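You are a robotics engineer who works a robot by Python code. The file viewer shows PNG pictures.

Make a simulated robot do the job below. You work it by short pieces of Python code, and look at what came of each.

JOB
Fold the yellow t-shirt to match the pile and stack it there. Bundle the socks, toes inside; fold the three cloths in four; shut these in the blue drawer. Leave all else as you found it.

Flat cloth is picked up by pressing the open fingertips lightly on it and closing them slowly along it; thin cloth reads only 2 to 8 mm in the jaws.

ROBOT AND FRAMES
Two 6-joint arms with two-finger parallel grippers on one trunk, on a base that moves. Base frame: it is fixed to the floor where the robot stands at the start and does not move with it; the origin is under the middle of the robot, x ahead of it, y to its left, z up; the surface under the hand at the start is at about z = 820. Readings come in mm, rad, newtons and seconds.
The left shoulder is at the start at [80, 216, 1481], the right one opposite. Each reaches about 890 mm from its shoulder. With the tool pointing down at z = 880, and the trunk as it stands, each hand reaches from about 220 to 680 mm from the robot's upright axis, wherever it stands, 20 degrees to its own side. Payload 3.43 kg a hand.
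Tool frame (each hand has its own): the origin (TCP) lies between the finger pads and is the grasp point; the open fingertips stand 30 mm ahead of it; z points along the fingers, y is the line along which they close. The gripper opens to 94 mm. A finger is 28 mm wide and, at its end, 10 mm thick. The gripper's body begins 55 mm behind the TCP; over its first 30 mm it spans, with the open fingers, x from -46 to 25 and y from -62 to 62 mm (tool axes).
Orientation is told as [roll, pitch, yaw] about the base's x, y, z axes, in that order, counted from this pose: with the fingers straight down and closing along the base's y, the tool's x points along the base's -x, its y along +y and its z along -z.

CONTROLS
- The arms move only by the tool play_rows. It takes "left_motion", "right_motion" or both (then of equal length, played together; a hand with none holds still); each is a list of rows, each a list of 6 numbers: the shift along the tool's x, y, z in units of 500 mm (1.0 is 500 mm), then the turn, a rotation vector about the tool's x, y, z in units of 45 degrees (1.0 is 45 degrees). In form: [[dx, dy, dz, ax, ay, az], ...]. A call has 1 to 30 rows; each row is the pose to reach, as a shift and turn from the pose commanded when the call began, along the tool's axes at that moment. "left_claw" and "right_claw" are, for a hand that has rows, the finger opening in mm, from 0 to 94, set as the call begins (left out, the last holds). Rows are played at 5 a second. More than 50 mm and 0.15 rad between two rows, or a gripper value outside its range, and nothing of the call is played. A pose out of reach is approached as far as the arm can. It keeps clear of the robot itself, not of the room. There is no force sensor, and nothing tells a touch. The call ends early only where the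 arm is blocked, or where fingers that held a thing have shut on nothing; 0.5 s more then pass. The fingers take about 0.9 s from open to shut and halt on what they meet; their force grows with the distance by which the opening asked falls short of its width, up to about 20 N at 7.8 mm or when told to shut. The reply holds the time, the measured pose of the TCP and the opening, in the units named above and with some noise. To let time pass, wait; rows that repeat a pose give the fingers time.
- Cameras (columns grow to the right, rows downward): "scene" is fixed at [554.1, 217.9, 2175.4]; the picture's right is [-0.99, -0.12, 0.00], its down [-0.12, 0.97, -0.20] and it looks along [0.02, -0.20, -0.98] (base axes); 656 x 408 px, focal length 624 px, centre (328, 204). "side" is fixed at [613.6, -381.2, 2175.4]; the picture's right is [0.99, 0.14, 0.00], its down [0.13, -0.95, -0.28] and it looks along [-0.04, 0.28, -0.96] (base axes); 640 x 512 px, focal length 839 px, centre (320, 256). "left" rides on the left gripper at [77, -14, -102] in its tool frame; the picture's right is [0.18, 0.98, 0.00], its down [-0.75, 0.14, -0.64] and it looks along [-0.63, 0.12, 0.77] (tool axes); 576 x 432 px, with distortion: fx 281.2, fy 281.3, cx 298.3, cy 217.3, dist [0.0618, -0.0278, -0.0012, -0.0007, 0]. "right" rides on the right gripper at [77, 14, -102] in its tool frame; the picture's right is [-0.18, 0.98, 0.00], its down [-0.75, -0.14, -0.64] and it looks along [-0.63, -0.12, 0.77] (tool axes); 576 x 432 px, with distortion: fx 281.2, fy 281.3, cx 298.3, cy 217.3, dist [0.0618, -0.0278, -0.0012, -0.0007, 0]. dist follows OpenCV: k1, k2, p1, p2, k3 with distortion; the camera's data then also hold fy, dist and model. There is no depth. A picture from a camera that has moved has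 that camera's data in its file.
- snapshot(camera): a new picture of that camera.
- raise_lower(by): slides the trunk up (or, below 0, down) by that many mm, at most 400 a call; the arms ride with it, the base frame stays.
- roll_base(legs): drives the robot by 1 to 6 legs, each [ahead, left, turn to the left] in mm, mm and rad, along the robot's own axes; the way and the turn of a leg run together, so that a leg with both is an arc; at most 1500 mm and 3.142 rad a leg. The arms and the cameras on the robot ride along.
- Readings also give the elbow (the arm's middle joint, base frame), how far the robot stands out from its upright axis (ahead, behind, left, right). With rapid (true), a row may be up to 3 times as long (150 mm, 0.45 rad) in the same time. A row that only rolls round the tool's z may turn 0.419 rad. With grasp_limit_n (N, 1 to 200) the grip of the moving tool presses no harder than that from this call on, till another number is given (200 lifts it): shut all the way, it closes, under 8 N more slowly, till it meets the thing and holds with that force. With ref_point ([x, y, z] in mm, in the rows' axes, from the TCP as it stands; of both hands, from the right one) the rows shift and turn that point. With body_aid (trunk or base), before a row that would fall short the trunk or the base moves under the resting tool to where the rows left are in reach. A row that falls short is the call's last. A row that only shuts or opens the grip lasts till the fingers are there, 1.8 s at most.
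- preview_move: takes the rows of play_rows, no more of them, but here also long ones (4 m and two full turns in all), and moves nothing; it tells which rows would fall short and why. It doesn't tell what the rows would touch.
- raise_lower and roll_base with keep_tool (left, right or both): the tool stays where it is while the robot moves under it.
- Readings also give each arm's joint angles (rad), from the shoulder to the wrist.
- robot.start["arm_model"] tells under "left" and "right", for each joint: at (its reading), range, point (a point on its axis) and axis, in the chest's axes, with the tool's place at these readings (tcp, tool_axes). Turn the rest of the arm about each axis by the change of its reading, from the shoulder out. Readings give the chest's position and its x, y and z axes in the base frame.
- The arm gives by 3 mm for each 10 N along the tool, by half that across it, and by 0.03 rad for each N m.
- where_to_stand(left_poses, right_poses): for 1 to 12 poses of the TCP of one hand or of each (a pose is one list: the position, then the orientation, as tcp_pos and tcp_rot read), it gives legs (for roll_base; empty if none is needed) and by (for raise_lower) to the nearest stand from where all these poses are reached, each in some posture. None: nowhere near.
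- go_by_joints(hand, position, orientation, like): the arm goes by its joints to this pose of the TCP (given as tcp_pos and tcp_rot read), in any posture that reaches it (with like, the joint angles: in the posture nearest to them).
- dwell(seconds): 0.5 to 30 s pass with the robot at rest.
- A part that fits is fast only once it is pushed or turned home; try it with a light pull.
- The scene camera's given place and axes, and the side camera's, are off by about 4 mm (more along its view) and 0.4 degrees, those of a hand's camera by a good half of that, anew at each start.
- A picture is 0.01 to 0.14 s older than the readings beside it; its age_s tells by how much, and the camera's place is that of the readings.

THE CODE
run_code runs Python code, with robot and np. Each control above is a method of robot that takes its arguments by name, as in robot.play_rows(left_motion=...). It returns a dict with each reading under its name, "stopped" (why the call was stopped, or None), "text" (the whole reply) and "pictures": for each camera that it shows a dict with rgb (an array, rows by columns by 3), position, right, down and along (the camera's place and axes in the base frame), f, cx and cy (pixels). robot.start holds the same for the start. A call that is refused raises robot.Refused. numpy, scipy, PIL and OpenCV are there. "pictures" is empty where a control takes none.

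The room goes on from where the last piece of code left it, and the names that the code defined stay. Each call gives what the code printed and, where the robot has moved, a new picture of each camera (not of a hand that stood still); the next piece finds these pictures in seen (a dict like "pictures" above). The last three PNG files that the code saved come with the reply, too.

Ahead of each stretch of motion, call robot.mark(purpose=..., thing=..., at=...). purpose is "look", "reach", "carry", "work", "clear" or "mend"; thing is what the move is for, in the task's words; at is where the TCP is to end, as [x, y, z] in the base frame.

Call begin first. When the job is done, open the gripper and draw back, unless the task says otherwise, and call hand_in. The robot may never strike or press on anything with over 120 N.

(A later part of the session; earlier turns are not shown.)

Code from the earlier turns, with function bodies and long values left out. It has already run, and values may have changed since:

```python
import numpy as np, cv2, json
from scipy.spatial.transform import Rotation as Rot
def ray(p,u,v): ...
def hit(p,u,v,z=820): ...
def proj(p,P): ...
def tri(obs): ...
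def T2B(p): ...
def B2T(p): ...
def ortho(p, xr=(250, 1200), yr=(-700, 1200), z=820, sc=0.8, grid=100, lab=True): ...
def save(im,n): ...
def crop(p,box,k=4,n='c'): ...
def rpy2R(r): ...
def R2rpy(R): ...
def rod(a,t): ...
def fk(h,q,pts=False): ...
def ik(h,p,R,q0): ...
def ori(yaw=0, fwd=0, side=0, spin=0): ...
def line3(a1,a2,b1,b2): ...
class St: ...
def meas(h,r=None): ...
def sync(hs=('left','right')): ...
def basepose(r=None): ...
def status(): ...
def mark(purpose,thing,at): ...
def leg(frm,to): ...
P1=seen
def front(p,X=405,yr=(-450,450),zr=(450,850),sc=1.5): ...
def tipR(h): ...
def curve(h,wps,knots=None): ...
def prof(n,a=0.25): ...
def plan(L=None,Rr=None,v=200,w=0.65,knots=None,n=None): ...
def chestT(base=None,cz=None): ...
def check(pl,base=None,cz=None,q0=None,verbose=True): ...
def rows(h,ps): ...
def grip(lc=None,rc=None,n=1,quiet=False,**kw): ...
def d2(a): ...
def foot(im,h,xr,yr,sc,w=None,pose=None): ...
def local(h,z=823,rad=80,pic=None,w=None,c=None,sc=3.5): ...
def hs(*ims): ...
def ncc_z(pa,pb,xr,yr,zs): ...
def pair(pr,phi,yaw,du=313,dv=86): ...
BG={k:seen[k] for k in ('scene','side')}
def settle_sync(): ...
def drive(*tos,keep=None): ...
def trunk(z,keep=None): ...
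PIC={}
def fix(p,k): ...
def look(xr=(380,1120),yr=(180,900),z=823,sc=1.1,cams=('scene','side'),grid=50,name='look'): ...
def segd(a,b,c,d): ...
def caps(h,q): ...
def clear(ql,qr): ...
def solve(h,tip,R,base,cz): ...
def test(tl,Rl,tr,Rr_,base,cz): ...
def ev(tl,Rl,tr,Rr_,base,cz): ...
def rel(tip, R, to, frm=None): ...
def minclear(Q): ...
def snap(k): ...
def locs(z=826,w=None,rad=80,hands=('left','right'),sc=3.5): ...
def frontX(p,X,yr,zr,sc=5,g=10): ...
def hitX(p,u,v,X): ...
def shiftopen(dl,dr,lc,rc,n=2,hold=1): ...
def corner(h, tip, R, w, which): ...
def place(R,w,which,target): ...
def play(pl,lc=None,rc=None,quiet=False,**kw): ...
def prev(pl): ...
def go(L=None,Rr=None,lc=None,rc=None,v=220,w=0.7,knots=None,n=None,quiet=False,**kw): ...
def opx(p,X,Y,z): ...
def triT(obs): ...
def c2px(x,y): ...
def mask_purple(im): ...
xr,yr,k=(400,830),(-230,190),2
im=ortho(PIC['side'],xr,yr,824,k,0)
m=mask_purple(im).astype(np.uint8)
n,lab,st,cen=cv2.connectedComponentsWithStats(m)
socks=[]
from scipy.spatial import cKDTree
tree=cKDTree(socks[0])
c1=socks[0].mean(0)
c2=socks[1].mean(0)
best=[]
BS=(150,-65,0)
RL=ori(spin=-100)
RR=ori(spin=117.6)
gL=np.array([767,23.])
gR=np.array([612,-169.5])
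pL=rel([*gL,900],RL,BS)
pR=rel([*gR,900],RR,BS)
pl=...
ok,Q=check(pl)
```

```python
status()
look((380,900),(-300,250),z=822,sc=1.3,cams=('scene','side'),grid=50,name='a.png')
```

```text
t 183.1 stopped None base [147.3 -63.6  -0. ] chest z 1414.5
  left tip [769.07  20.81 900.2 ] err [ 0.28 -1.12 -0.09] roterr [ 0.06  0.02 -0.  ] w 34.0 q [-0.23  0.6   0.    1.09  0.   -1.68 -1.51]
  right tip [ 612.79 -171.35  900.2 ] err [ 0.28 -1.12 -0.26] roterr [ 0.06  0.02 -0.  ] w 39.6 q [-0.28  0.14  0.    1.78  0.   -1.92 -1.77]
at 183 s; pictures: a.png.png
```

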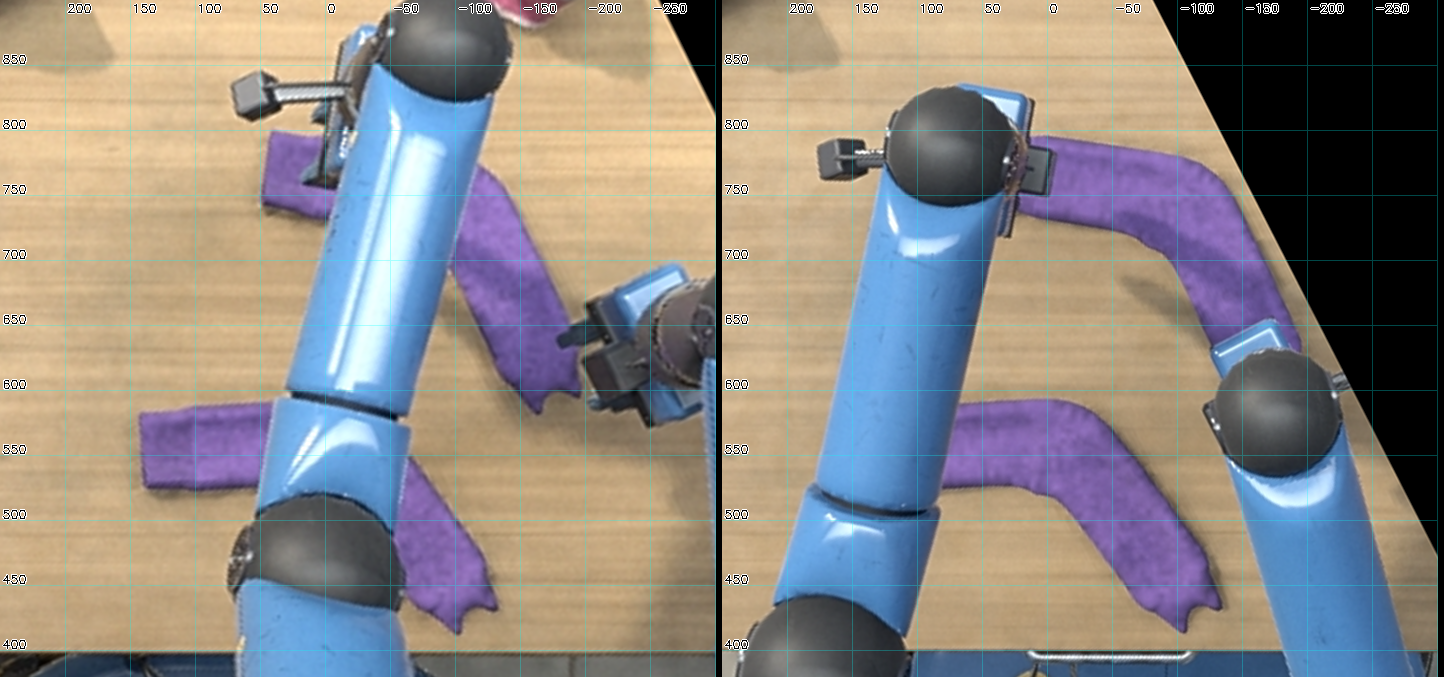

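```python
locs(z=823,rad=90)
pl_=snap('left');pr_=snap('right')
from PIL import Image
save(hs(Image.fromarray(pl_['rgb']),Image.fromarray(pr_['rgb'])),'hands')
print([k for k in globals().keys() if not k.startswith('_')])
```

```text
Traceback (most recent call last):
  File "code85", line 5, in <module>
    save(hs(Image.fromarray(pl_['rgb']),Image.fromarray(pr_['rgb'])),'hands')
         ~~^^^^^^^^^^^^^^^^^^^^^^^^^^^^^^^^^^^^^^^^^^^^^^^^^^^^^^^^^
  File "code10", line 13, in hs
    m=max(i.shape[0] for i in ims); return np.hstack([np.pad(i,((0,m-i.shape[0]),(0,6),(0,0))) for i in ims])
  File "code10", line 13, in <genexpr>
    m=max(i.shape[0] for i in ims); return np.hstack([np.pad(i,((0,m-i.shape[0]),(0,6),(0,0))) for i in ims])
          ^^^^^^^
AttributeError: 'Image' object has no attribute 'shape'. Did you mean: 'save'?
at 183 s; pictures: loc.png
```

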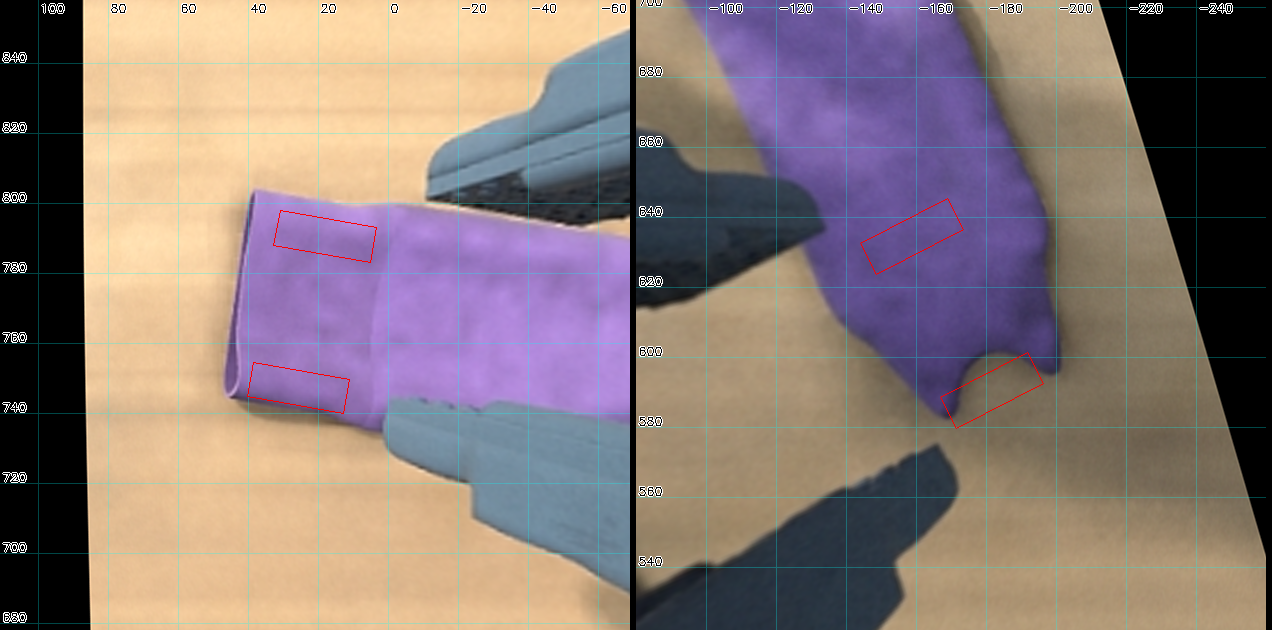

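```python
RL=ori(spin=-100); RR=ori(spin=117.6)
mark('reach','far sock (cuff and toe)',(771,21,851))
go(L=[(np.array([771,21,840.]),RL),(np.array([771,21,821.]),RL)],Rr=[(np.array([627,-164,840.]),RR),(np.array([627,-164,821.]),RR)],v=110)
```

```text
t 184.8 stopped None base [147.4 -63.5   0. ] chest z 1414.7
  left tip [771.08  20.9  822.8 ] err [ 0.02 -0.09  1.8 ] roterr [-0.02 -0.11  0.01] w 34.0 q [-0.24  0.66  0.    0.73  0.   -1.39 -1.51]
  right tip [ 627.66 -164.1   822.4 ] err [ 0.64 -0.18  1.4 ] roterr [ 0.15 -0.05 -0.21] w 39.6 q [-0.28  0.16  0.    1.5   0.   -1.67 -1.77]
at 185 s; pictures: scene, right, left, side
```

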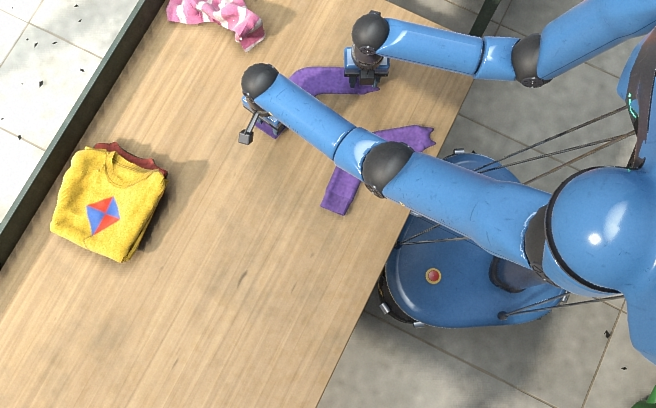

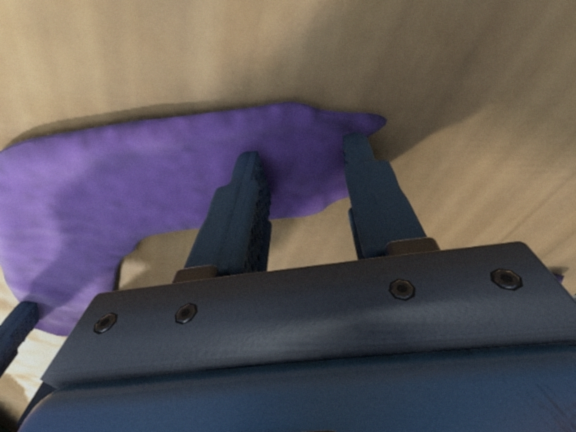

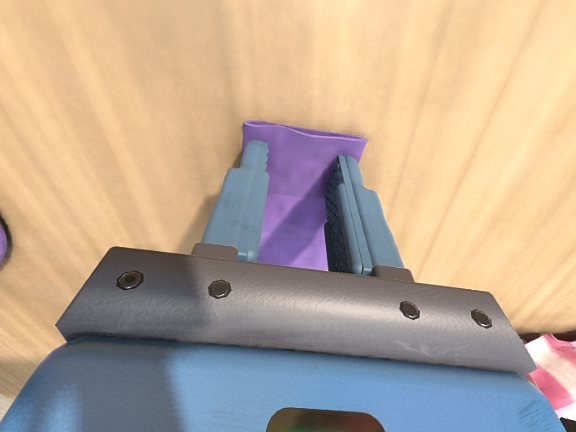

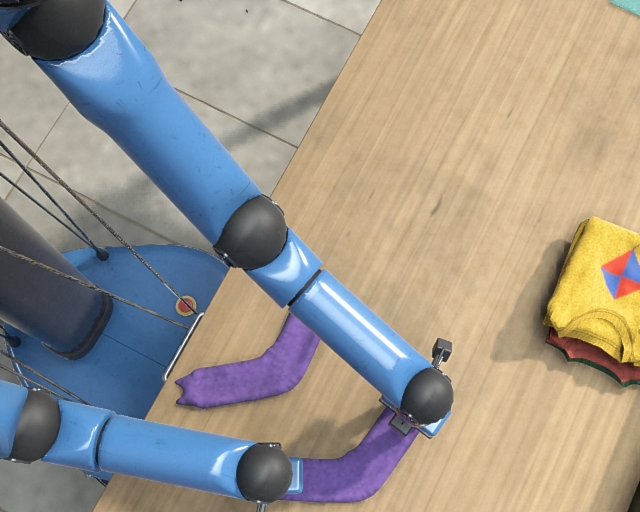

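```python
grip(0,0,grasp_limit_n=7)
```

```text
t 188.2 stopped None base [147.4 -63.5   0. ] chest z 1414.6
  left tip [770.87  20.82 822.9 ] err [-0.11 -0.03  1.9 ] roterr [-0.28  0.05 -0.1 ] w 4.4 q [-0.23  0.66  0.    0.73  0.01 -1.39 -1.51]
  right tip [ 627.33 -163.67  822.5 ] err [0.22 0.41 1.5 ] roterr [-0.15 -0.21 -0.09] w 3.6 q [-0.29  0.16  0.    1.51 -0.   -1.67 -1.76]
at 188 s; pictures: scene, right, left, side
```

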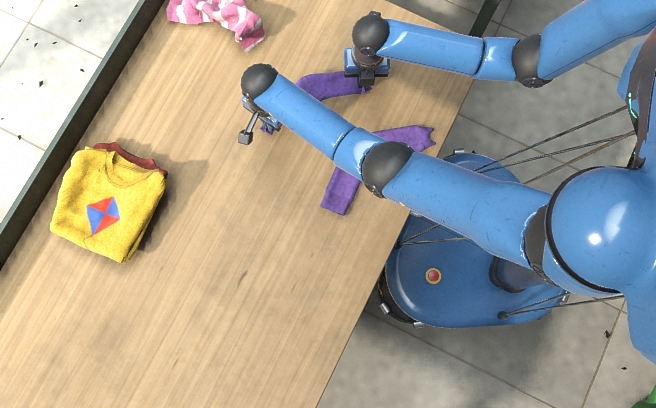

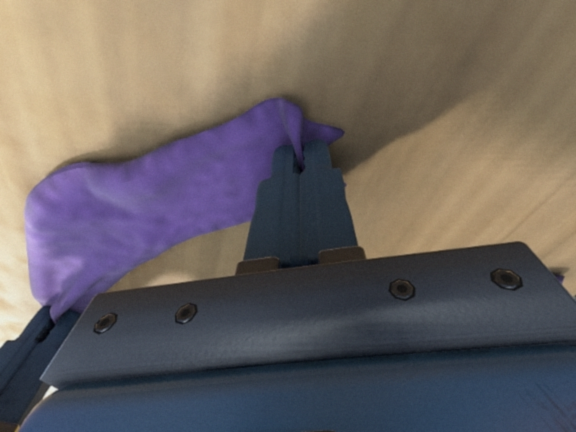

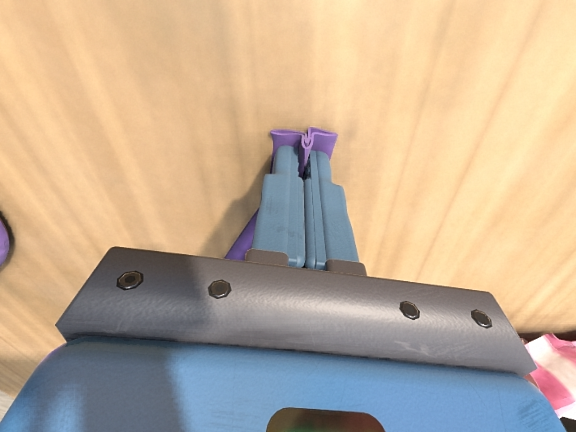

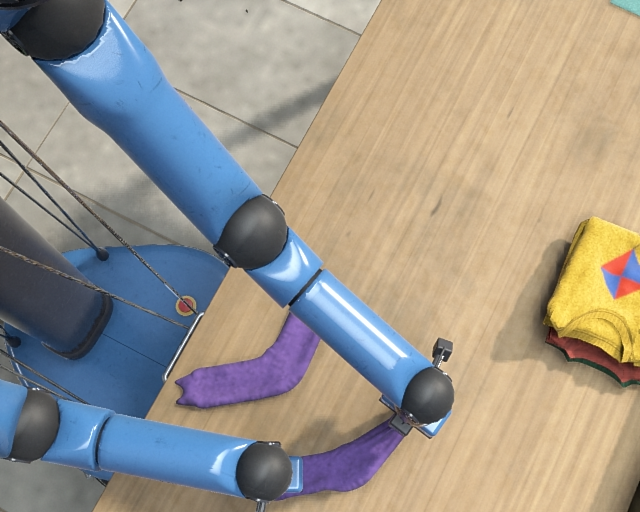

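```python
A=np.array
RL2=ori(spin=-88); RR2=ori(spin=129.6)
nrm=A([0.922,-0.387,0])
Lt=A([555,118,825.]); Rt=A([470,-83,825.])
mark('carry','far sock onto the near sock',Lt+nrm*50+A([0,0,110]))
L=[(A([755,24,870.]),ori(spin=-99)),(A([700,48,905.]),ori(spin=-95)),(Lt+nrm*50+A([0,0,80]),RL2)]
R_=[(A([618,-155,870.]),ori(spin=118.6)),(A([585,-138,905.]),ori(spin=123)),(Rt+nrm*50+A([0,0,80]),RR2)]
pl=plan(L+[(Lt,RL2)],R_+[(Rt,RR2)],v=150)
ok,Q=check(pl); print(ok,minclear(Q))
if ok:
    go(L,R_,lc=0,rc=0,v=150,grasp_limit_n=200)
    look((380,780),(-220,220),z=824,sc=1.6,grid=50,name='a')
```

```text
left n 15 maxerr 0.0 bad [] 
   qmin [-0.24 -0.07  0.    0.76  0.   -1.95 -1.51] qmax [-0.1   0.66  0.    1.89  0.   -1.42 -1.4 ] maxstep 0.17
right n 15 maxerr 0.0 bad [] 
   qmin [-0.68 -0.12  0.    1.52  0.   -1.96 -1.77] qmax [-0.28  0.17  0.    1.99  0.   -1.69 -1.58] maxstep 0.09
True (8, (np.float64(77.44615264616897), 'body', 'body'))
t 190.6 stopped None base [147.4 -63.5  -0. ] chest z 1414.5
  left tip [601.12  98.58 905.1 ] err [ 0.02 -0.13  0.1 ] roterr [ 0.11  0.   -0.19] w 3.6 q [-0.14  0.08  0.    1.87 -0.   -1.95 -1.4 ]
  right tip [ 516.67 -102.64  904.9 ] err [ 0.68 -0.32 -0.1 ] roterr [ 0.06  0.2  -0.01] w 3.6 q [-0.55 -0.02  0.    1.98  0.   -1.97 -1.71]
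at 191 s; pictures: scene, right, left, side, a.png
```

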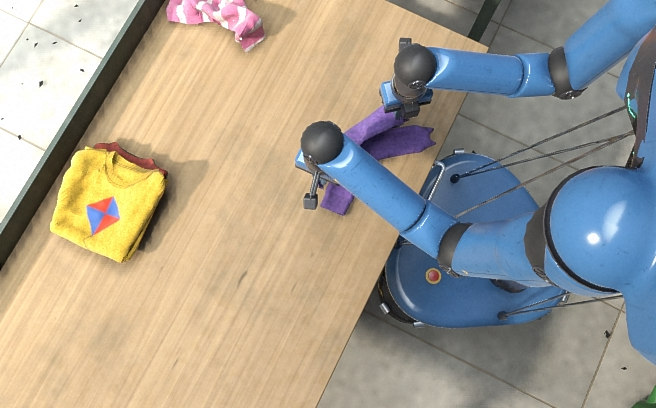

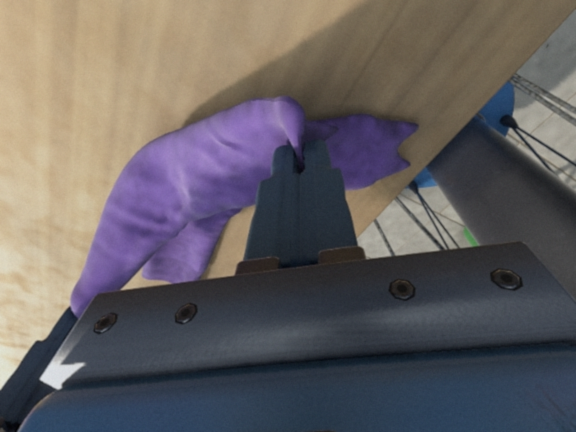

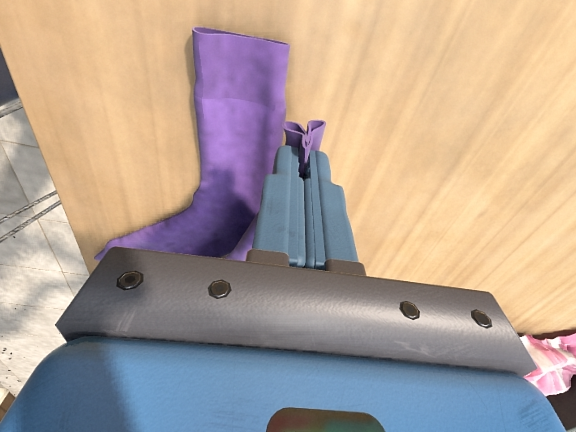

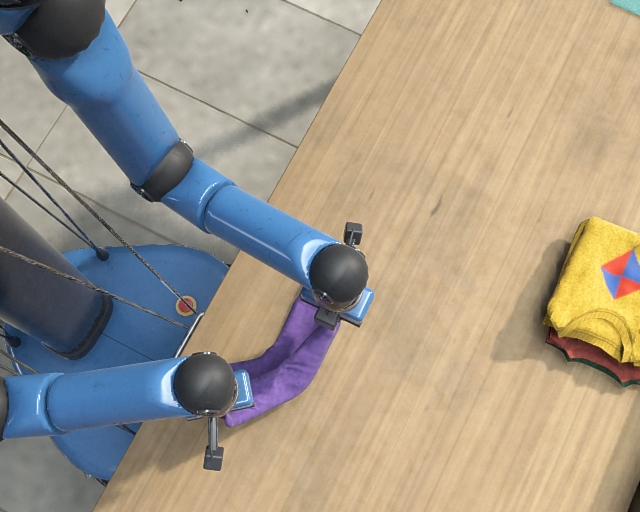

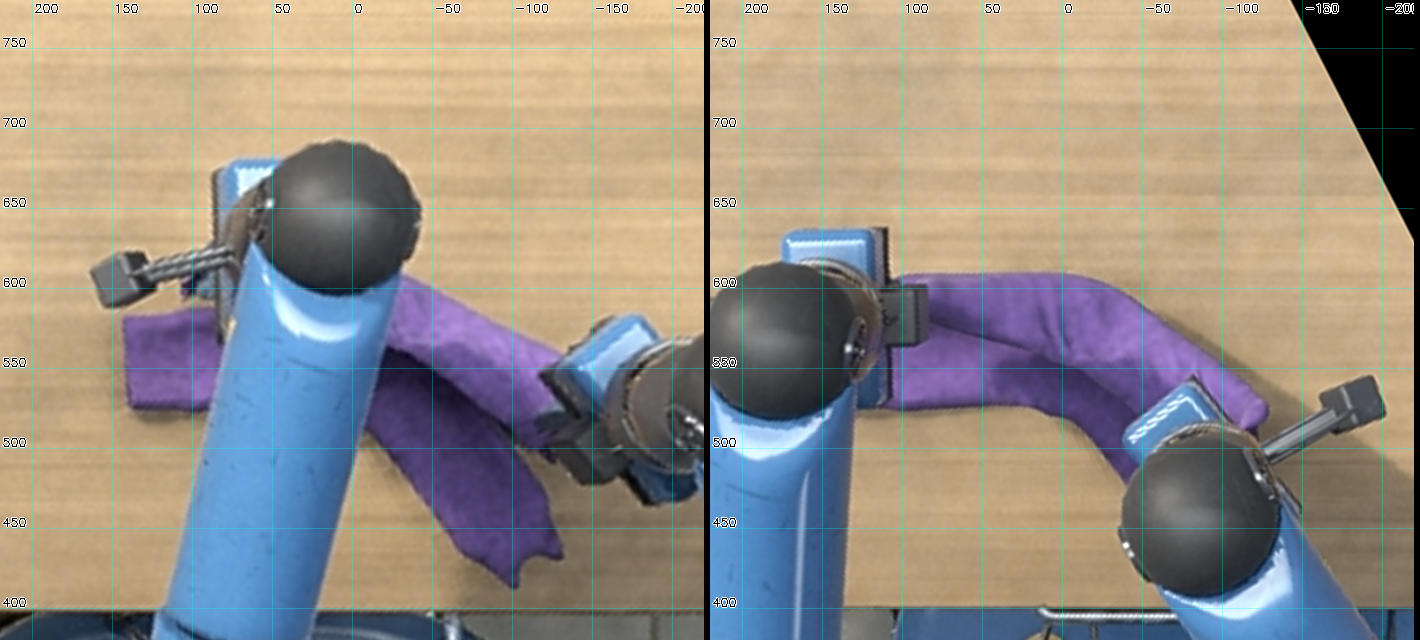

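```python
mark('carry','far sock onto the near sock',Lt+A([0,0,30]))
pts=[(36,70),(19,53),(5,28),(0,1)]
L=[(Lt+nrm*o+A([0,0,h]),RL2) for o,h in pts]
R_=[(Rt+nrm*o+A([0,0,h]),RR2) for o,h in pts]
go(L,R_,v=90)
look((380,700),(-200,220),z=824,sc=1.6,grid=50,name='a')
```

```text
t 192.5 stopped None base [147.4 -63.5   0. ] chest z 1414.6
  left tip [555.09 118.28 825.9 ] err [ 0.03  0.19 -0.1 ] roterr [ 0.18 -0.11 -0.19] w 3.6 q [-0.1  -0.08  0.    1.8  -0.   -1.72 -1.44]
  right tip [470.11 -83.13 826.2 ] err [ 0.21 -0.16  0.2 ] roterr [ 0.06  0.2  -0.12] w 3.6 q [-0.68 -0.12  0.    1.84  0.   -1.72 -1.58]
at 192 s; pictures: scene, right, left, side, a.png
```

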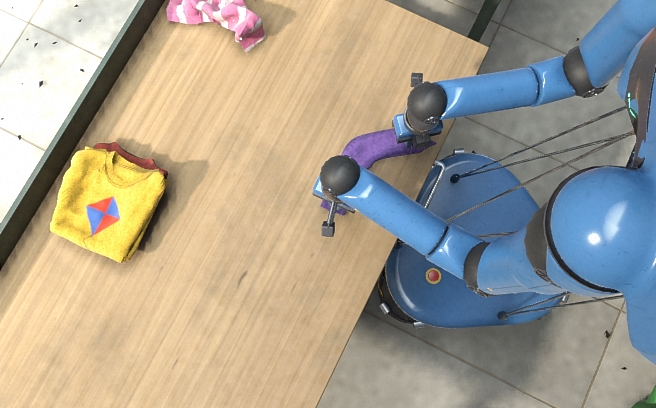

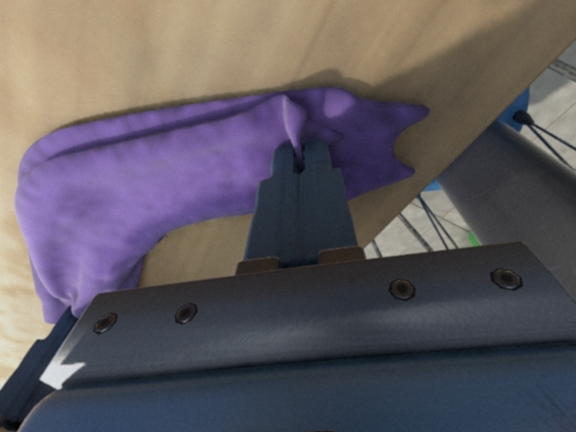

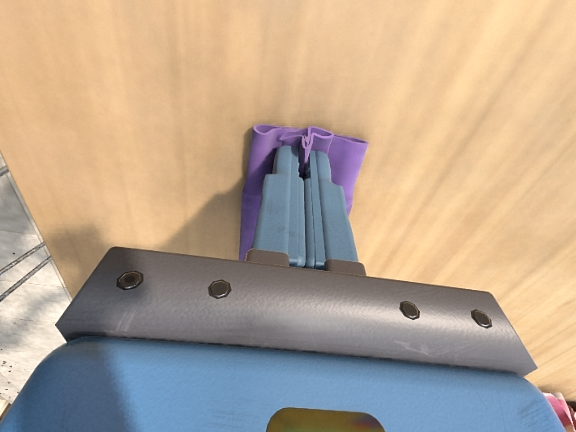

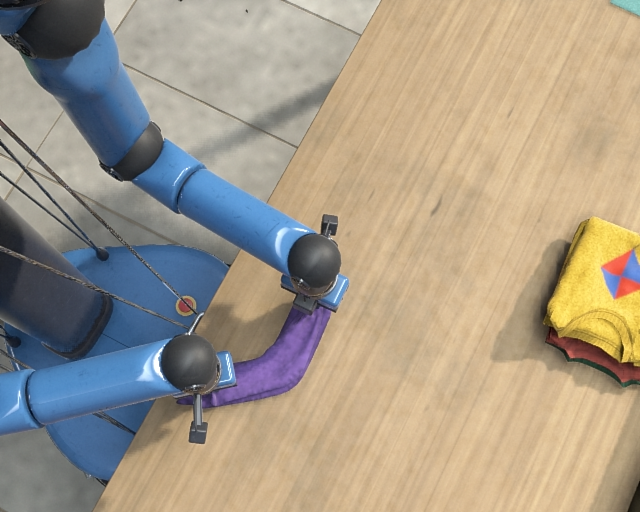

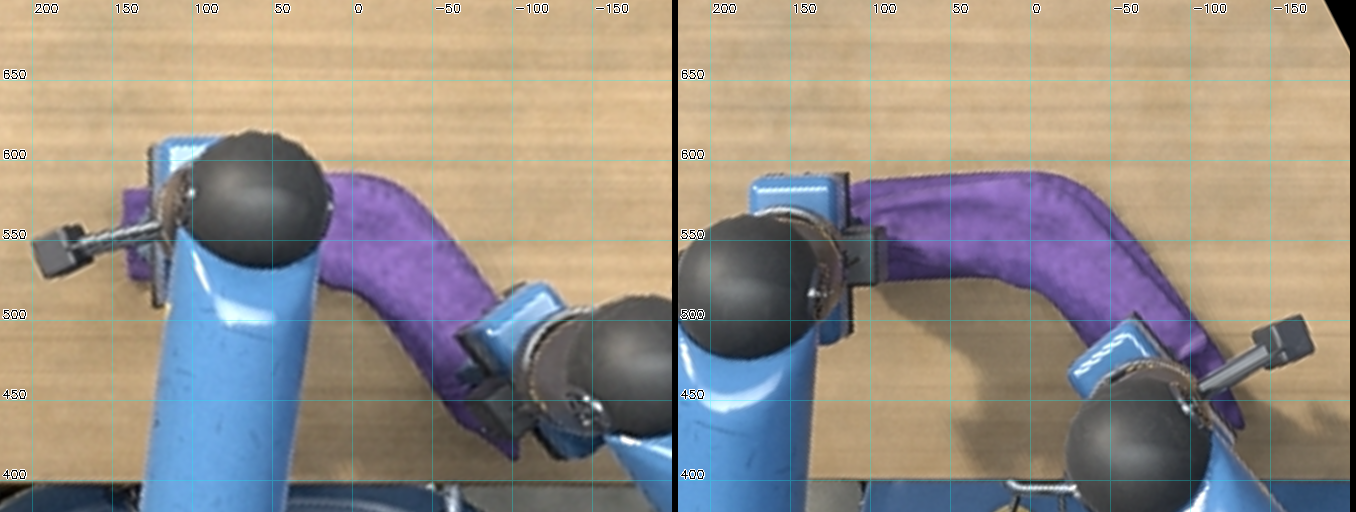

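```python
u1=A([np.cos(np.radians(39.6)),np.sin(np.radians(39.6)),0])
mark('clear','socks (cuff)',(560,250,960))
go(L=[(Lt+A([0,0,-0.5]),RL2),(Lt+A([0,0,-0.5]),RL2),(Lt+A([0,0,-0.5]),RL2)],Rr=[(Rt+A([0,0,0.5]),RR2),(Rt-u1*9+A([0,0,0.5]),RR2),(Rt-u1*17+A([0,0,0.5]),RR2)],lc=36,rc=42,knots=[0.2,0.4,0.6],n=3) if False else None
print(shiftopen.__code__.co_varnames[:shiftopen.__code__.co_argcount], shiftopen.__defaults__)
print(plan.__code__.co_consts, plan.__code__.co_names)
pl=plan([(Lt,RL2)],[(Rt-u1*17,RR2)],n=3)
print(type(pl), pl.keys() if hasattr(pl,'keys') else len(pl))
print(pl)
```

```text
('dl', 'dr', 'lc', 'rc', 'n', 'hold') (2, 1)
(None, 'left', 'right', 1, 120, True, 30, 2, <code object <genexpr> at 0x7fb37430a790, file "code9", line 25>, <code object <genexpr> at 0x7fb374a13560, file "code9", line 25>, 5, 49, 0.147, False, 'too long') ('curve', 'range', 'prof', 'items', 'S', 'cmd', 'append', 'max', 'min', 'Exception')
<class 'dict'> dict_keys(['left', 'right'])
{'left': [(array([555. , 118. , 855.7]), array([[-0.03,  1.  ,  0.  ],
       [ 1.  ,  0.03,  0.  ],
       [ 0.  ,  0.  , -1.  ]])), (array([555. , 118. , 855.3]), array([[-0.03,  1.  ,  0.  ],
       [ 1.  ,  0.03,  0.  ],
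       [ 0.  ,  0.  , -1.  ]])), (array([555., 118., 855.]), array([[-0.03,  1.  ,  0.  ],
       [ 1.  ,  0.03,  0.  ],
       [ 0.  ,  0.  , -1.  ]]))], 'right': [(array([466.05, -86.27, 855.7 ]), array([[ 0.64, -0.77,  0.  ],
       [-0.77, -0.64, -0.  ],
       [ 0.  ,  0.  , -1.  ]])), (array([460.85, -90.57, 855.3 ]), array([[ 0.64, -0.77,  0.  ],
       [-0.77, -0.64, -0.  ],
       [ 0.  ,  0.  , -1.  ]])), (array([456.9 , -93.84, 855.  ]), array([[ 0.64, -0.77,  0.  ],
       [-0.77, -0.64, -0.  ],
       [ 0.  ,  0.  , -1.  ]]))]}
at 192 s; pictures: none, as the robot has not moved
```

```python
mark('clear','socks (cuff)',(560,250,970))
tl,_=tipR('left'); tr,_=tipR('right'); print(tl,tr)
pl=plan([(A([555,118,825.5]),RL2)],[(A([470,-83,826.5])-u1*16,RR2)],n=3)
play(pl,lc=36,rc=42)
go(L=[(A([555,122,865.]),RL2),(A([560,250,940.]),RL2)],v=220)
locs(z=825,rad=90,hands=('right',))
look((380,700),(-200,220),z=824,sc=1.6,grid=50,name='a')
```

```text
[555. 118. 826.] [470. -83. 826.]
t 193.4 stopped None base [147.3 -63.5   0. ] chest z 1414.5
  left tip [554.99 118.25 825.8 ] err [-0.06  0.15  0.3 ] roterr [ 0.18 -0.11 -0.19] w 35.6 q [-0.1  -0.08  0.    1.8  -0.   -1.72 -1.44]
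  right tip [457.74 -93.5  826.4 ] err [ 0.17 -0.33 -0.1 ] roterr [ 0.06  0.2  -0.12] w 42.4 q [-0.68 -0.17  0.    1.89  0.   -1.72 -1.58]
left hand would fall short: row 5, 6, 7 (row 5: joint 5 at its end (1 is at the shoulder); short by 13.0 mm and 0.0 rad; the last pose is in reach with the trunk moved by 50.0 mm; with body_aid the robot looks for a place from which the rows are in reach)
left n 7 maxerr 12.0 bad [4, 5, 6] 
   qmin [-0.1  -0.07  0.    1.84 -0.   -2.01 -1.82] qmax [ 0.29  0.01  0.    2.06  0.   -1.77 -1.43] maxstep 0.11
Traceback (most recent call last):
  File "code91", line 6, in <module>
    go(L=[(A([555,122,865.]),RL2),(A([560,250,940.]),RL2)],v=220)
    ~~^^^^^^^^^^^^^^^^^^^^^^^^^^^^^^^^^^^^^^^^^^^^^^^^^^^^^^^^^^^
  File "code57", line 25, in go
    check(pl); raise Exception('not reachable')
               ^^^^^^^^^^^^^^^^^^^^^^^^^^^^^^^^
Exception: not reachable
at 193 s; pictures: scene, right, left, side
```

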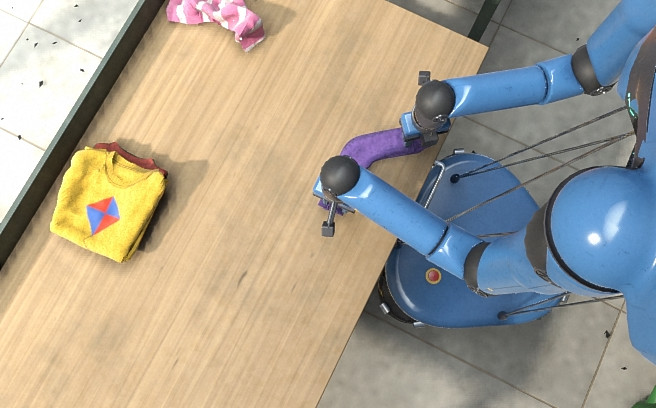

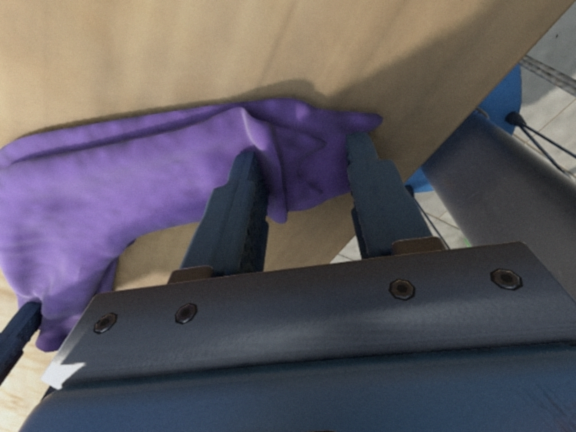

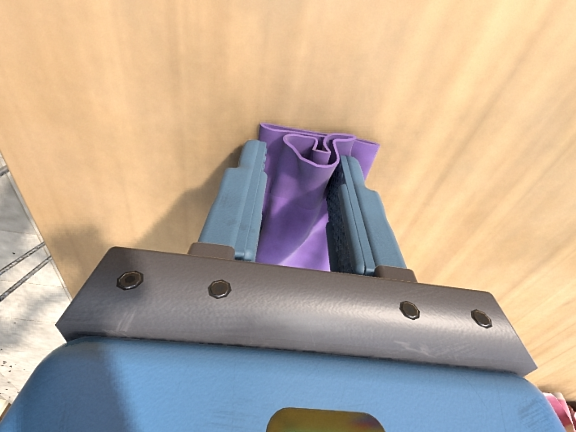

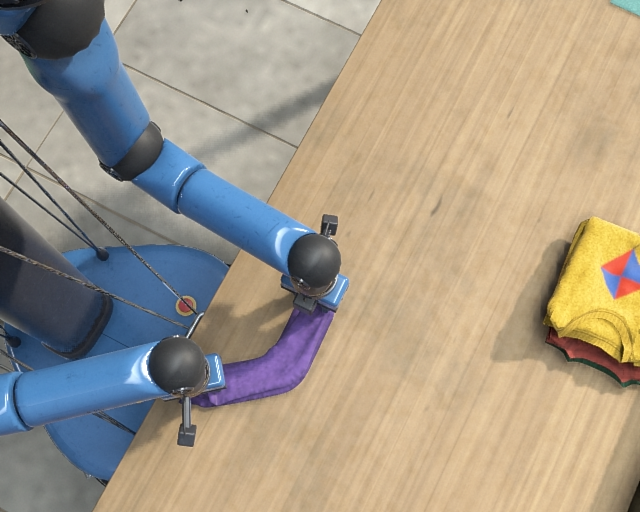

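```python
locs(z=825,rad=80,hands=('right',),sc=4)
from scipy.spatial.transform import Rotation as Rot
def tiltR(R,dirv,deg):
    # rotate so that the tool's top leans toward dirv (fingers trail)
    ax=np.cross([0,0,1.],dirv); ax=ax/np.linalg.norm(ax)
    return Rot.from_rotvec(ax*np.radians(deg)).as_matrix()@R
print(basepose())
for cz in (1414,1480,1520,1560):
    for (p,t) in [((458,-93,823),0),((490,-66,885),10),((505,-55,835),20),((505,-55,835),30),((505,-55,835),40)]:
        try:
            r=solve('right',A(p,float),tiltR(RR2,u1,t),basepose(),cz)
            print(cz,p,t,r)
        except Exception as e: print(cz,p,t,'ERR',e)
```

```text
(np.float64(147.26237533547712), np.float64(-63.4960850017784), np.float64(0.0007602817351838103))
1414 (458, -93, 823) 0 (array([-0.68, -0.16,  0.  ,  1.87,  0.  , -1.71, -1.58]), np.float64(2.7150254470575823e-13))
1414 (490, -66, 885) 10 (array([-0.68,  0.06,  0.  ,  1.81, -0.  , -2.01, -1.58]), np.float64(8.905590068953865))
1414 (505, -55, 835) 20 (array([-0.68,  0.23,  0.  ,  1.42, -0.  , -1.99, -1.58]), np.float64(8.99587060936511e-14))
1414 (505, -55, 835) 30 (array([-0.68,  0.35,  0.  ,  1.16, -0.01, -2.01, -1.58]), np.float64(12.686546143348885))
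1414 (505, -55, 835) 40 (array([-0.68,  0.55,  0.  ,  0.74, -0.01, -2.01, -1.58]), np.float64(12.459061606301079))
1480 (458, -93, 823) 0 (array([-0.68, -0.15,  0.  ,  1.65,  0.  , -1.5 , -1.58]), np.float64(2.60723325530459e-13))
1480 (490, -66, 885) 10 (array([-0.68,  0.06,  0.  ,  1.61, -0.  , -1.85, -1.58]), np.float64(1.7555370837382753e-13))
1480 (505, -55, 835) 20 (array([-0.68,  0.26,  0.  ,  1.16, -0.  , -1.77, -1.58]), np.float64(2.487147384038377e-13))
1480 (505, -55, 835) 30 (array([-0.68,  0.42,  0.  ,  0.87, -0.  , -1.81, -1.58]), np.float64(6.098181442660684e-13))
1480 (505, -55, 835) 40 (array([-0.68,  0.73,  0.  ,  0.22, -0.01, -1.63, -1.58]), np.float64(3.485710997026284))
1520 (458, -93, 823) 0 (array([-0.68, -0.12,  0.  ,  1.5 ,  0.  , -1.38, -1.58]), np.float64(3.1483880158227874e-13))
1520 (490, -66, 885) 10 (array([-0.68,  0.07,  0.  ,  1.47, -0.  , -1.72, -1.58]), np.float64(2.453111249281379e-13))
1520 (505, -55, 835) 20 (array([-0.68,  0.31,  0.  ,  0.96, -0.  , -1.62, -1.58]), np.float64(7.683645760628039e-14))
1520 (505, -55, 835) 30 (array([-0.68,  0.54,  0.  ,  0.52, -0.  , -1.58, -1.58]), np.float64(3.716174726881622e-13))
1520 (505, -55, 835) 40 (array([-0.68,  0.68,  0.  ,  0.22, -0.01, -1.52, -1.58]), np.float64(22.865496329051464))
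1560 (458, -93, 823) 0 (array([-0.68, -0.08,  0.  ,  1.32,  0.  , -1.24, -1.58]), np.float64(2.290135549331975e-13))
1560 (490, -66, 885) 10 (array([-0.68,  0.1 ,  0.  ,  1.32, -0.  , -1.59, -1.58]), np.float64(5.549082464669582e-13))
1560 (505, -55, 835) 20 (array([-0.68,  0.41,  0.  ,  0.66, -0.  , -1.41, -1.58]), np.float64(3.0730909972844824e-13))
1560 (505, -55, 835) 30 (array([-0.68,  0.63,  0.  ,  0.22, -0.  , -1.32, -1.58]), np.float64(15.33590821041929))
1560 (505, -55, 835) 40 (array([-0.68,  0.64,  0.  ,  0.22, -0.01, -1.4 , -1.58]), np.float64(43.31345083632488))
at 193 s; pictures: loc.png
```

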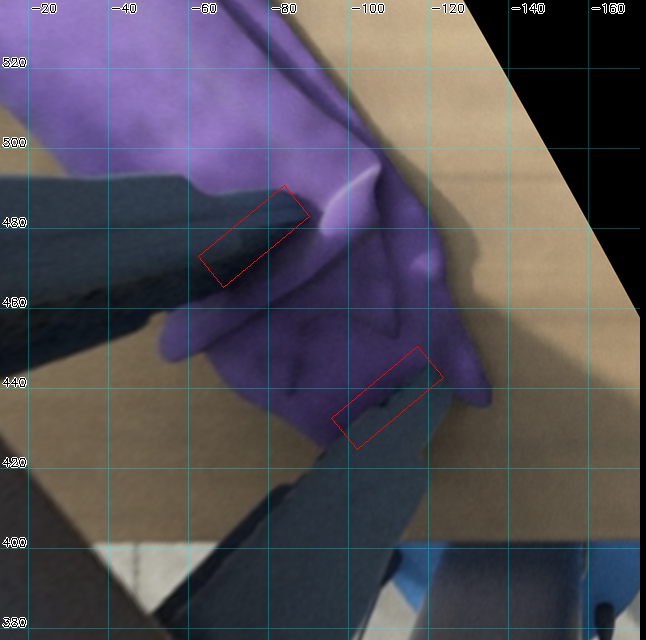

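```python
v1=A([-u1[1],u1[0],0]); T0=A([432,-110,0.])
C=T0+u1*49+v1*3
mark('clear','socks (cuff)',(600,270,950))
go(L=[(A([555,121,862.]),RL2),(A([600,270,915.]),ori(fwd=10,spin=-88))],v=220)
mark('reach','socks (both toes)',C+A([0,0,853]))
tr,_=tipR('right')
go(Rr=[(tr+A([0,0,10])+u1*2,RR2),(C+A([0,0,838]),RR2),(C+A([0,0,823]),RR2)],rc=39,v=60)
locs(z=825,rad=80,hands=('right',),sc=4)
```

```text
t 195.5 stopped None base [147.4 -63.5   0. ] chest z 1414.5
  left tip [600.28 270.31 914.84] err [ 0.38  0.41 -0.14] roterr [-0.17  0.19 -0.16] w 35.6 q [ 0.35  0.03  0.    1.96  0.07 -1.82 -1.87]
  right tip [457.93 -93.43 826.5 ] err [ 0.36 -0.27  0.  ] roterr [ 0.06  0.2  -0.12] w 42.4 q [-0.68 -0.17  0.    1.89  0.   -1.72 -1.58]
t 196.9 stopped None base [147.4 -63.5   0. ] chest z 1414.7
  left tip [600.13 270.03 915.05] err [0.17 0.12 0.06] roterr [-0.17  0.08 -0.1 ] w 35.6 q [ 0.35  0.02  0.    1.96  0.06 -1.82 -1.86]
  right tip [468.31 -76.   824.2 ] err [0.52 0.38 1.2 ] roterr [ 0.13  0.11 -0.12] w 39.2 q [-0.7  -0.12  0.    1.83  0.   -1.71 -1.55]
at 197 s; pictures: scene, right, left, side, loc.png
```

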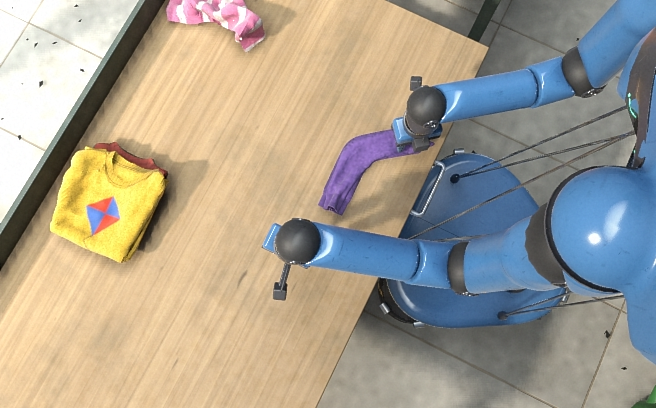

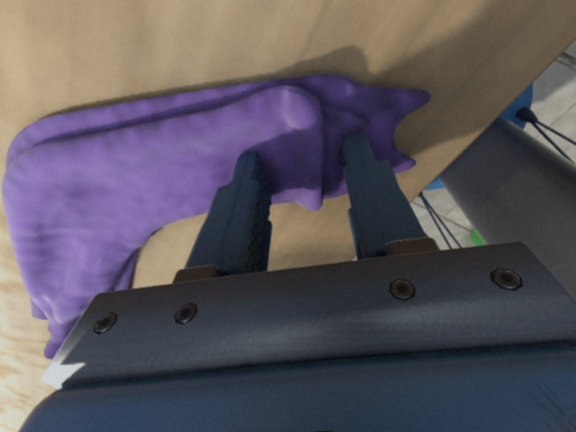

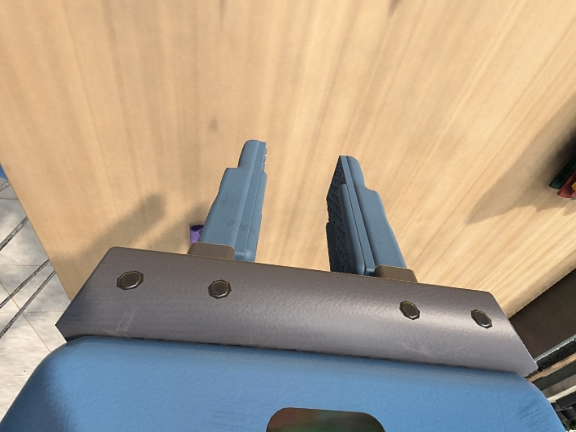

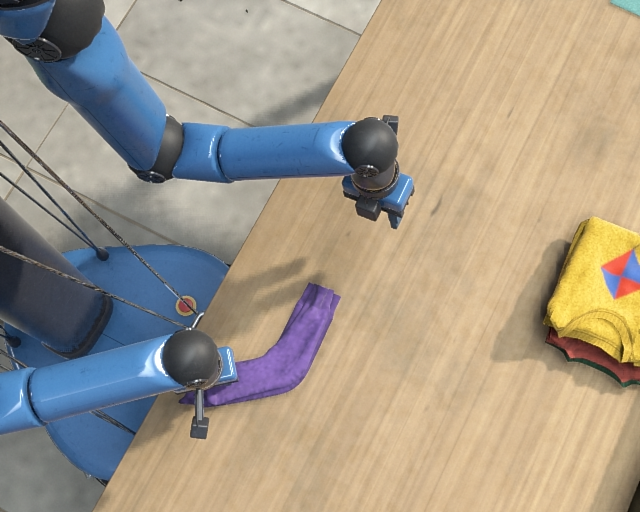

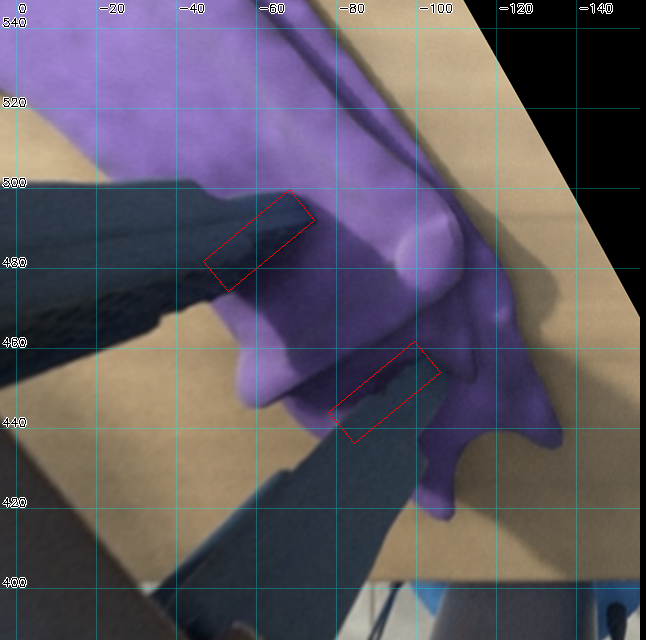

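```python
mark('reach','socks (both toes)',C+A([0,0,852]))
pl=plan(None,[(C+A([0,0,822.3]),RR2)],n=1)
play(pl,rc=0,grasp_limit_n=7.5)
grip(None,0,grasp_limit_n=7.5) if robot is None else None
```

```text
t 200.1 stopped None base [147.3 -63.4   0. ] chest z 1414.6
  left tip [599.99 270.4  914.55] err [ 0.03  0.5  -0.44] roterr [-0.17  0.08 -0.1 ] w 35.6 q [ 0.35  0.02  0.    1.96  0.06 -1.82 -1.87]
  right tip [468.82 -75.12 823.9 ] err [0.86 1.24 1.6 ] roterr [ 0.18 -0.22 -0.01] w 6.4 q [-0.71 -0.12  0.    1.83  0.   -1.71 -1.55]
at 200 s; pictures: scene, right, side
```

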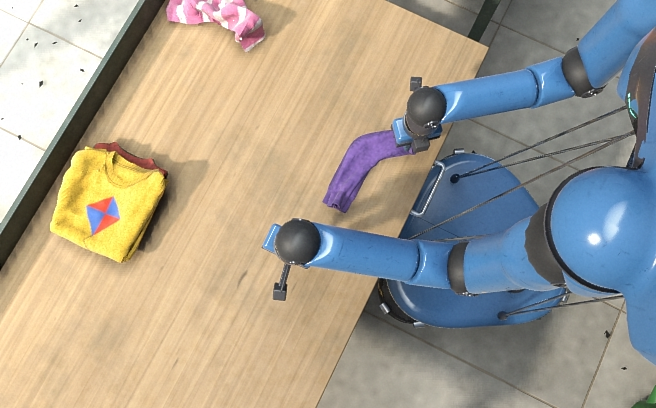

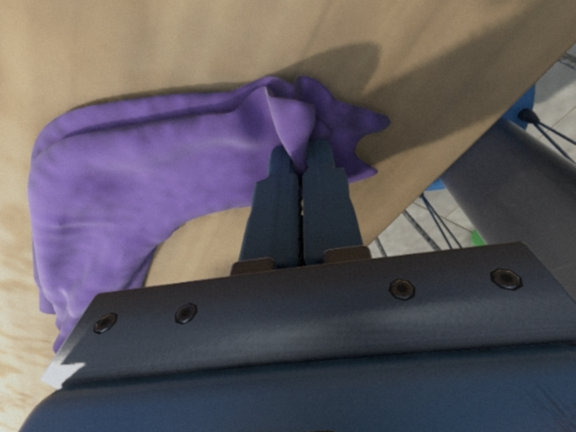

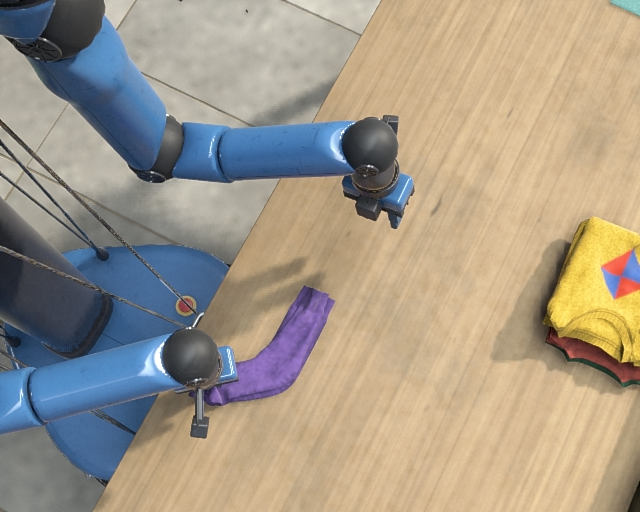

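```python
def P(p,h,l=3): return T0+u1*p+v1*l+A([0,0,820.4+h])
W=[(P(54,28),RR2),(P(72,56),RR2),(P(100,62),tiltR(RR2,u1,3)),(P(120,42),tiltR(RR2,u1,11)),(P(117,18),tiltR(RR2,u1,18))]
mark('work','socks (first turn of the roll)',W[-1][0]+A([0,0,30]))
go(Rr=W,rc=0,v=100,grasp_limit_n=200)
look((400,640),(-150,170),z=826,sc=2.2,grid=20,name='a')
```

```text
t 202.7 stopped None base [147.4 -63.5   0. ] chest z 1414.5
  left tip [600.12 270.34 914.55] err [ 0.16  0.44 -0.44] roterr [-0.17  0.08 -0.1 ] w 35.6 q [ 0.35  0.02  0.    1.96  0.06 -1.82 -1.86]
  right tip [520.39 -33.04 838.84] err [0.02 0.09 0.47] roterr [-0.06 -0.29 -0.12] w 6.0 q [-0.7   0.28  0.    1.37  0.   -1.96 -1.56]
at 203 s; pictures: scene, right, side, a.png
```

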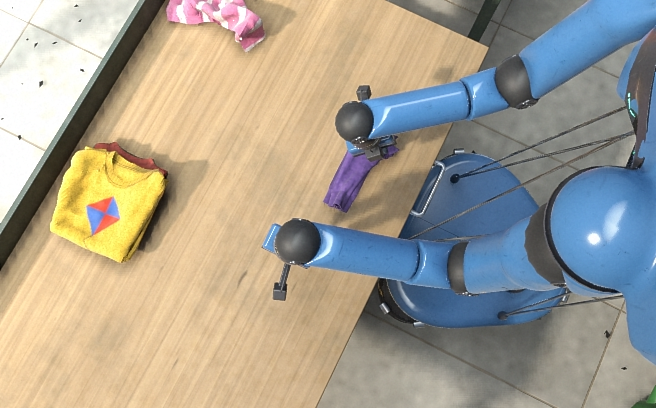

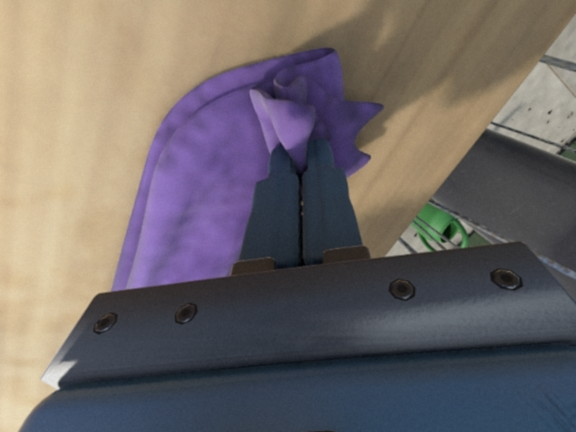

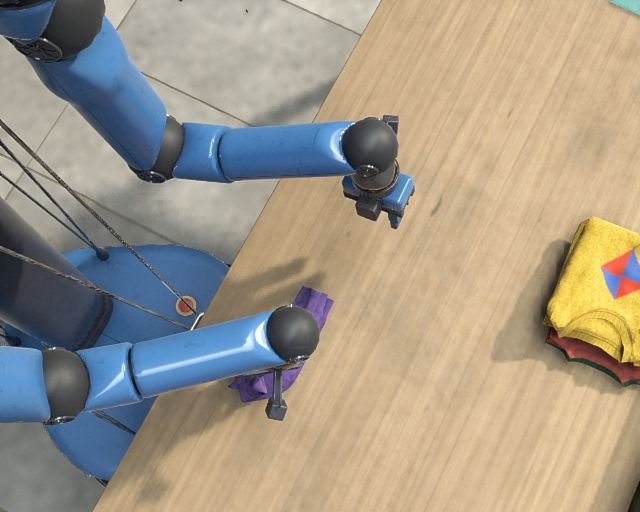

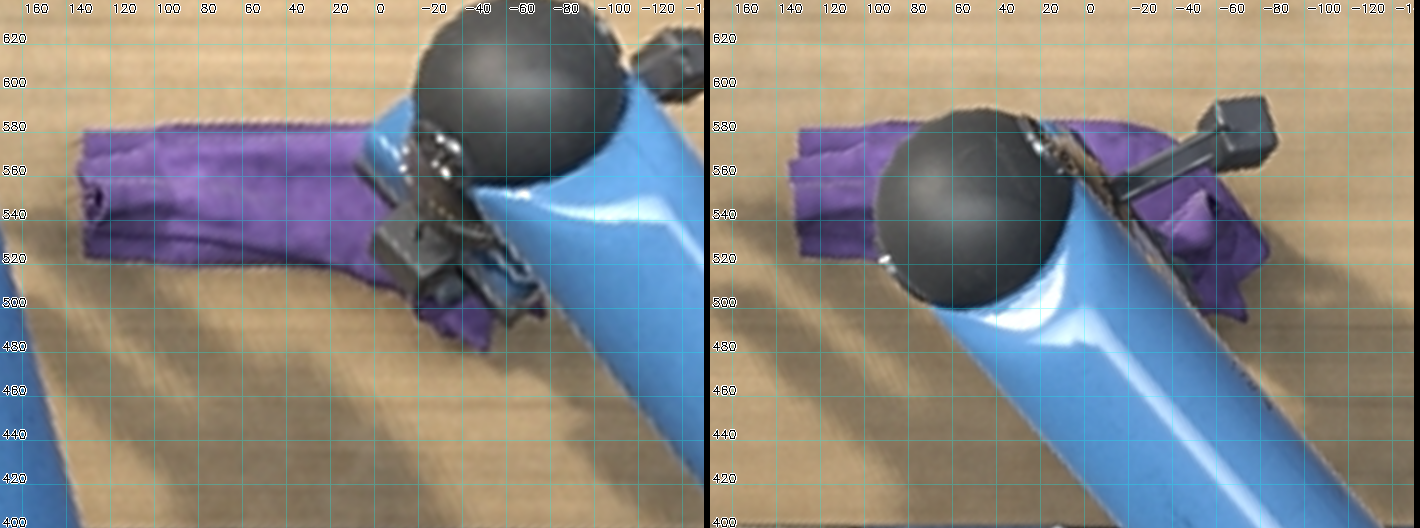

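```python
def dirv(a): return A([np.cos(np.radians(a)),np.sin(np.radians(a)),0])
R3=tiltR(ori(spin=129.6+8),dirv(47.6),18)
mark('work','socks (first turn of the roll)',P(134,45,6))
go(Rr=[(P(126,22,4),tiltR(ori(spin=133.6),dirv(43.6),18)),(P(134,15,6),R3)],v=50)
p_a=snap('right')
mark('clear','socks',P(120,80,4))
pl=plan(None,[(P(134,17,6),R3)],n=1); play(pl,rc=28)
go(Rr=[(P(143,42,7),tiltR(ori(spin=137.6),dirv(47.6),14)),(P(125,58,6),tiltR(ori(spin=135),dirv(45),0))],v=90)
p_b=snap('right')
save(hs(p_a['rgb'],p_b['rgb']),'two')
locs(z=830,rad=90,hands=('right',),sc=4)
```

```text
t 203.7 stopped None base [147.4 -63.5   0. ] chest z 1414.6
  left tip [600.31 270.41 914.45] err [ 0.35  0.5  -0.54] roterr [-0.17  0.08 -0.1 ] w 35.6 q [ 0.35  0.02  0.    1.96  0.06 -1.82 -1.86]
  right tip [531.36 -19.43 835.17] err [-0.12  0.58 -0.23] roterr [-0.15 -0.18 -0.21] w 6.0 q [-0.73  0.33  0.    1.28 -0.04 -1.92 -1.67]
t 204.6 stopped None base [147.4 -63.5   0. ] chest z 1414.5
  left tip [600.22 270.37 914.55] err [ 0.26  0.47 -0.44] roterr [-0.17  0.08 -0.1 ] w 35.6 q [ 0.35  0.02  0.    1.96  0.06 -1.82 -1.86]
  right tip [531.51 -19.43 837.05] err [ 0.01  0.52 -0.33] roterr [-0.02 -0.21 -0.21] w 28.0 q [-0.73  0.33  0.    1.29 -0.04 -1.93 -1.67]
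t 206.3 stopped None base [147.3 -63.5   0. ] chest z 1414.5
  left tip [600.16 270.25 914.65] err [ 0.19  0.34 -0.34] roterr [-0.17  0.08 -0.1 ] w 35.6 q [ 0.35  0.02  0.    1.96  0.06 -1.82 -1.87]
  right tip [524.88 -25.21 878.7 ] err [0.35 0.45 0.3 ] roterr [ 0.08 -0.08 -0.02] w 28.0 q [-0.71  0.11  0.    1.76  0.   -1.86 -1.65]
at 206 s; pictures: scene, right, side, two.png, loc.png
```

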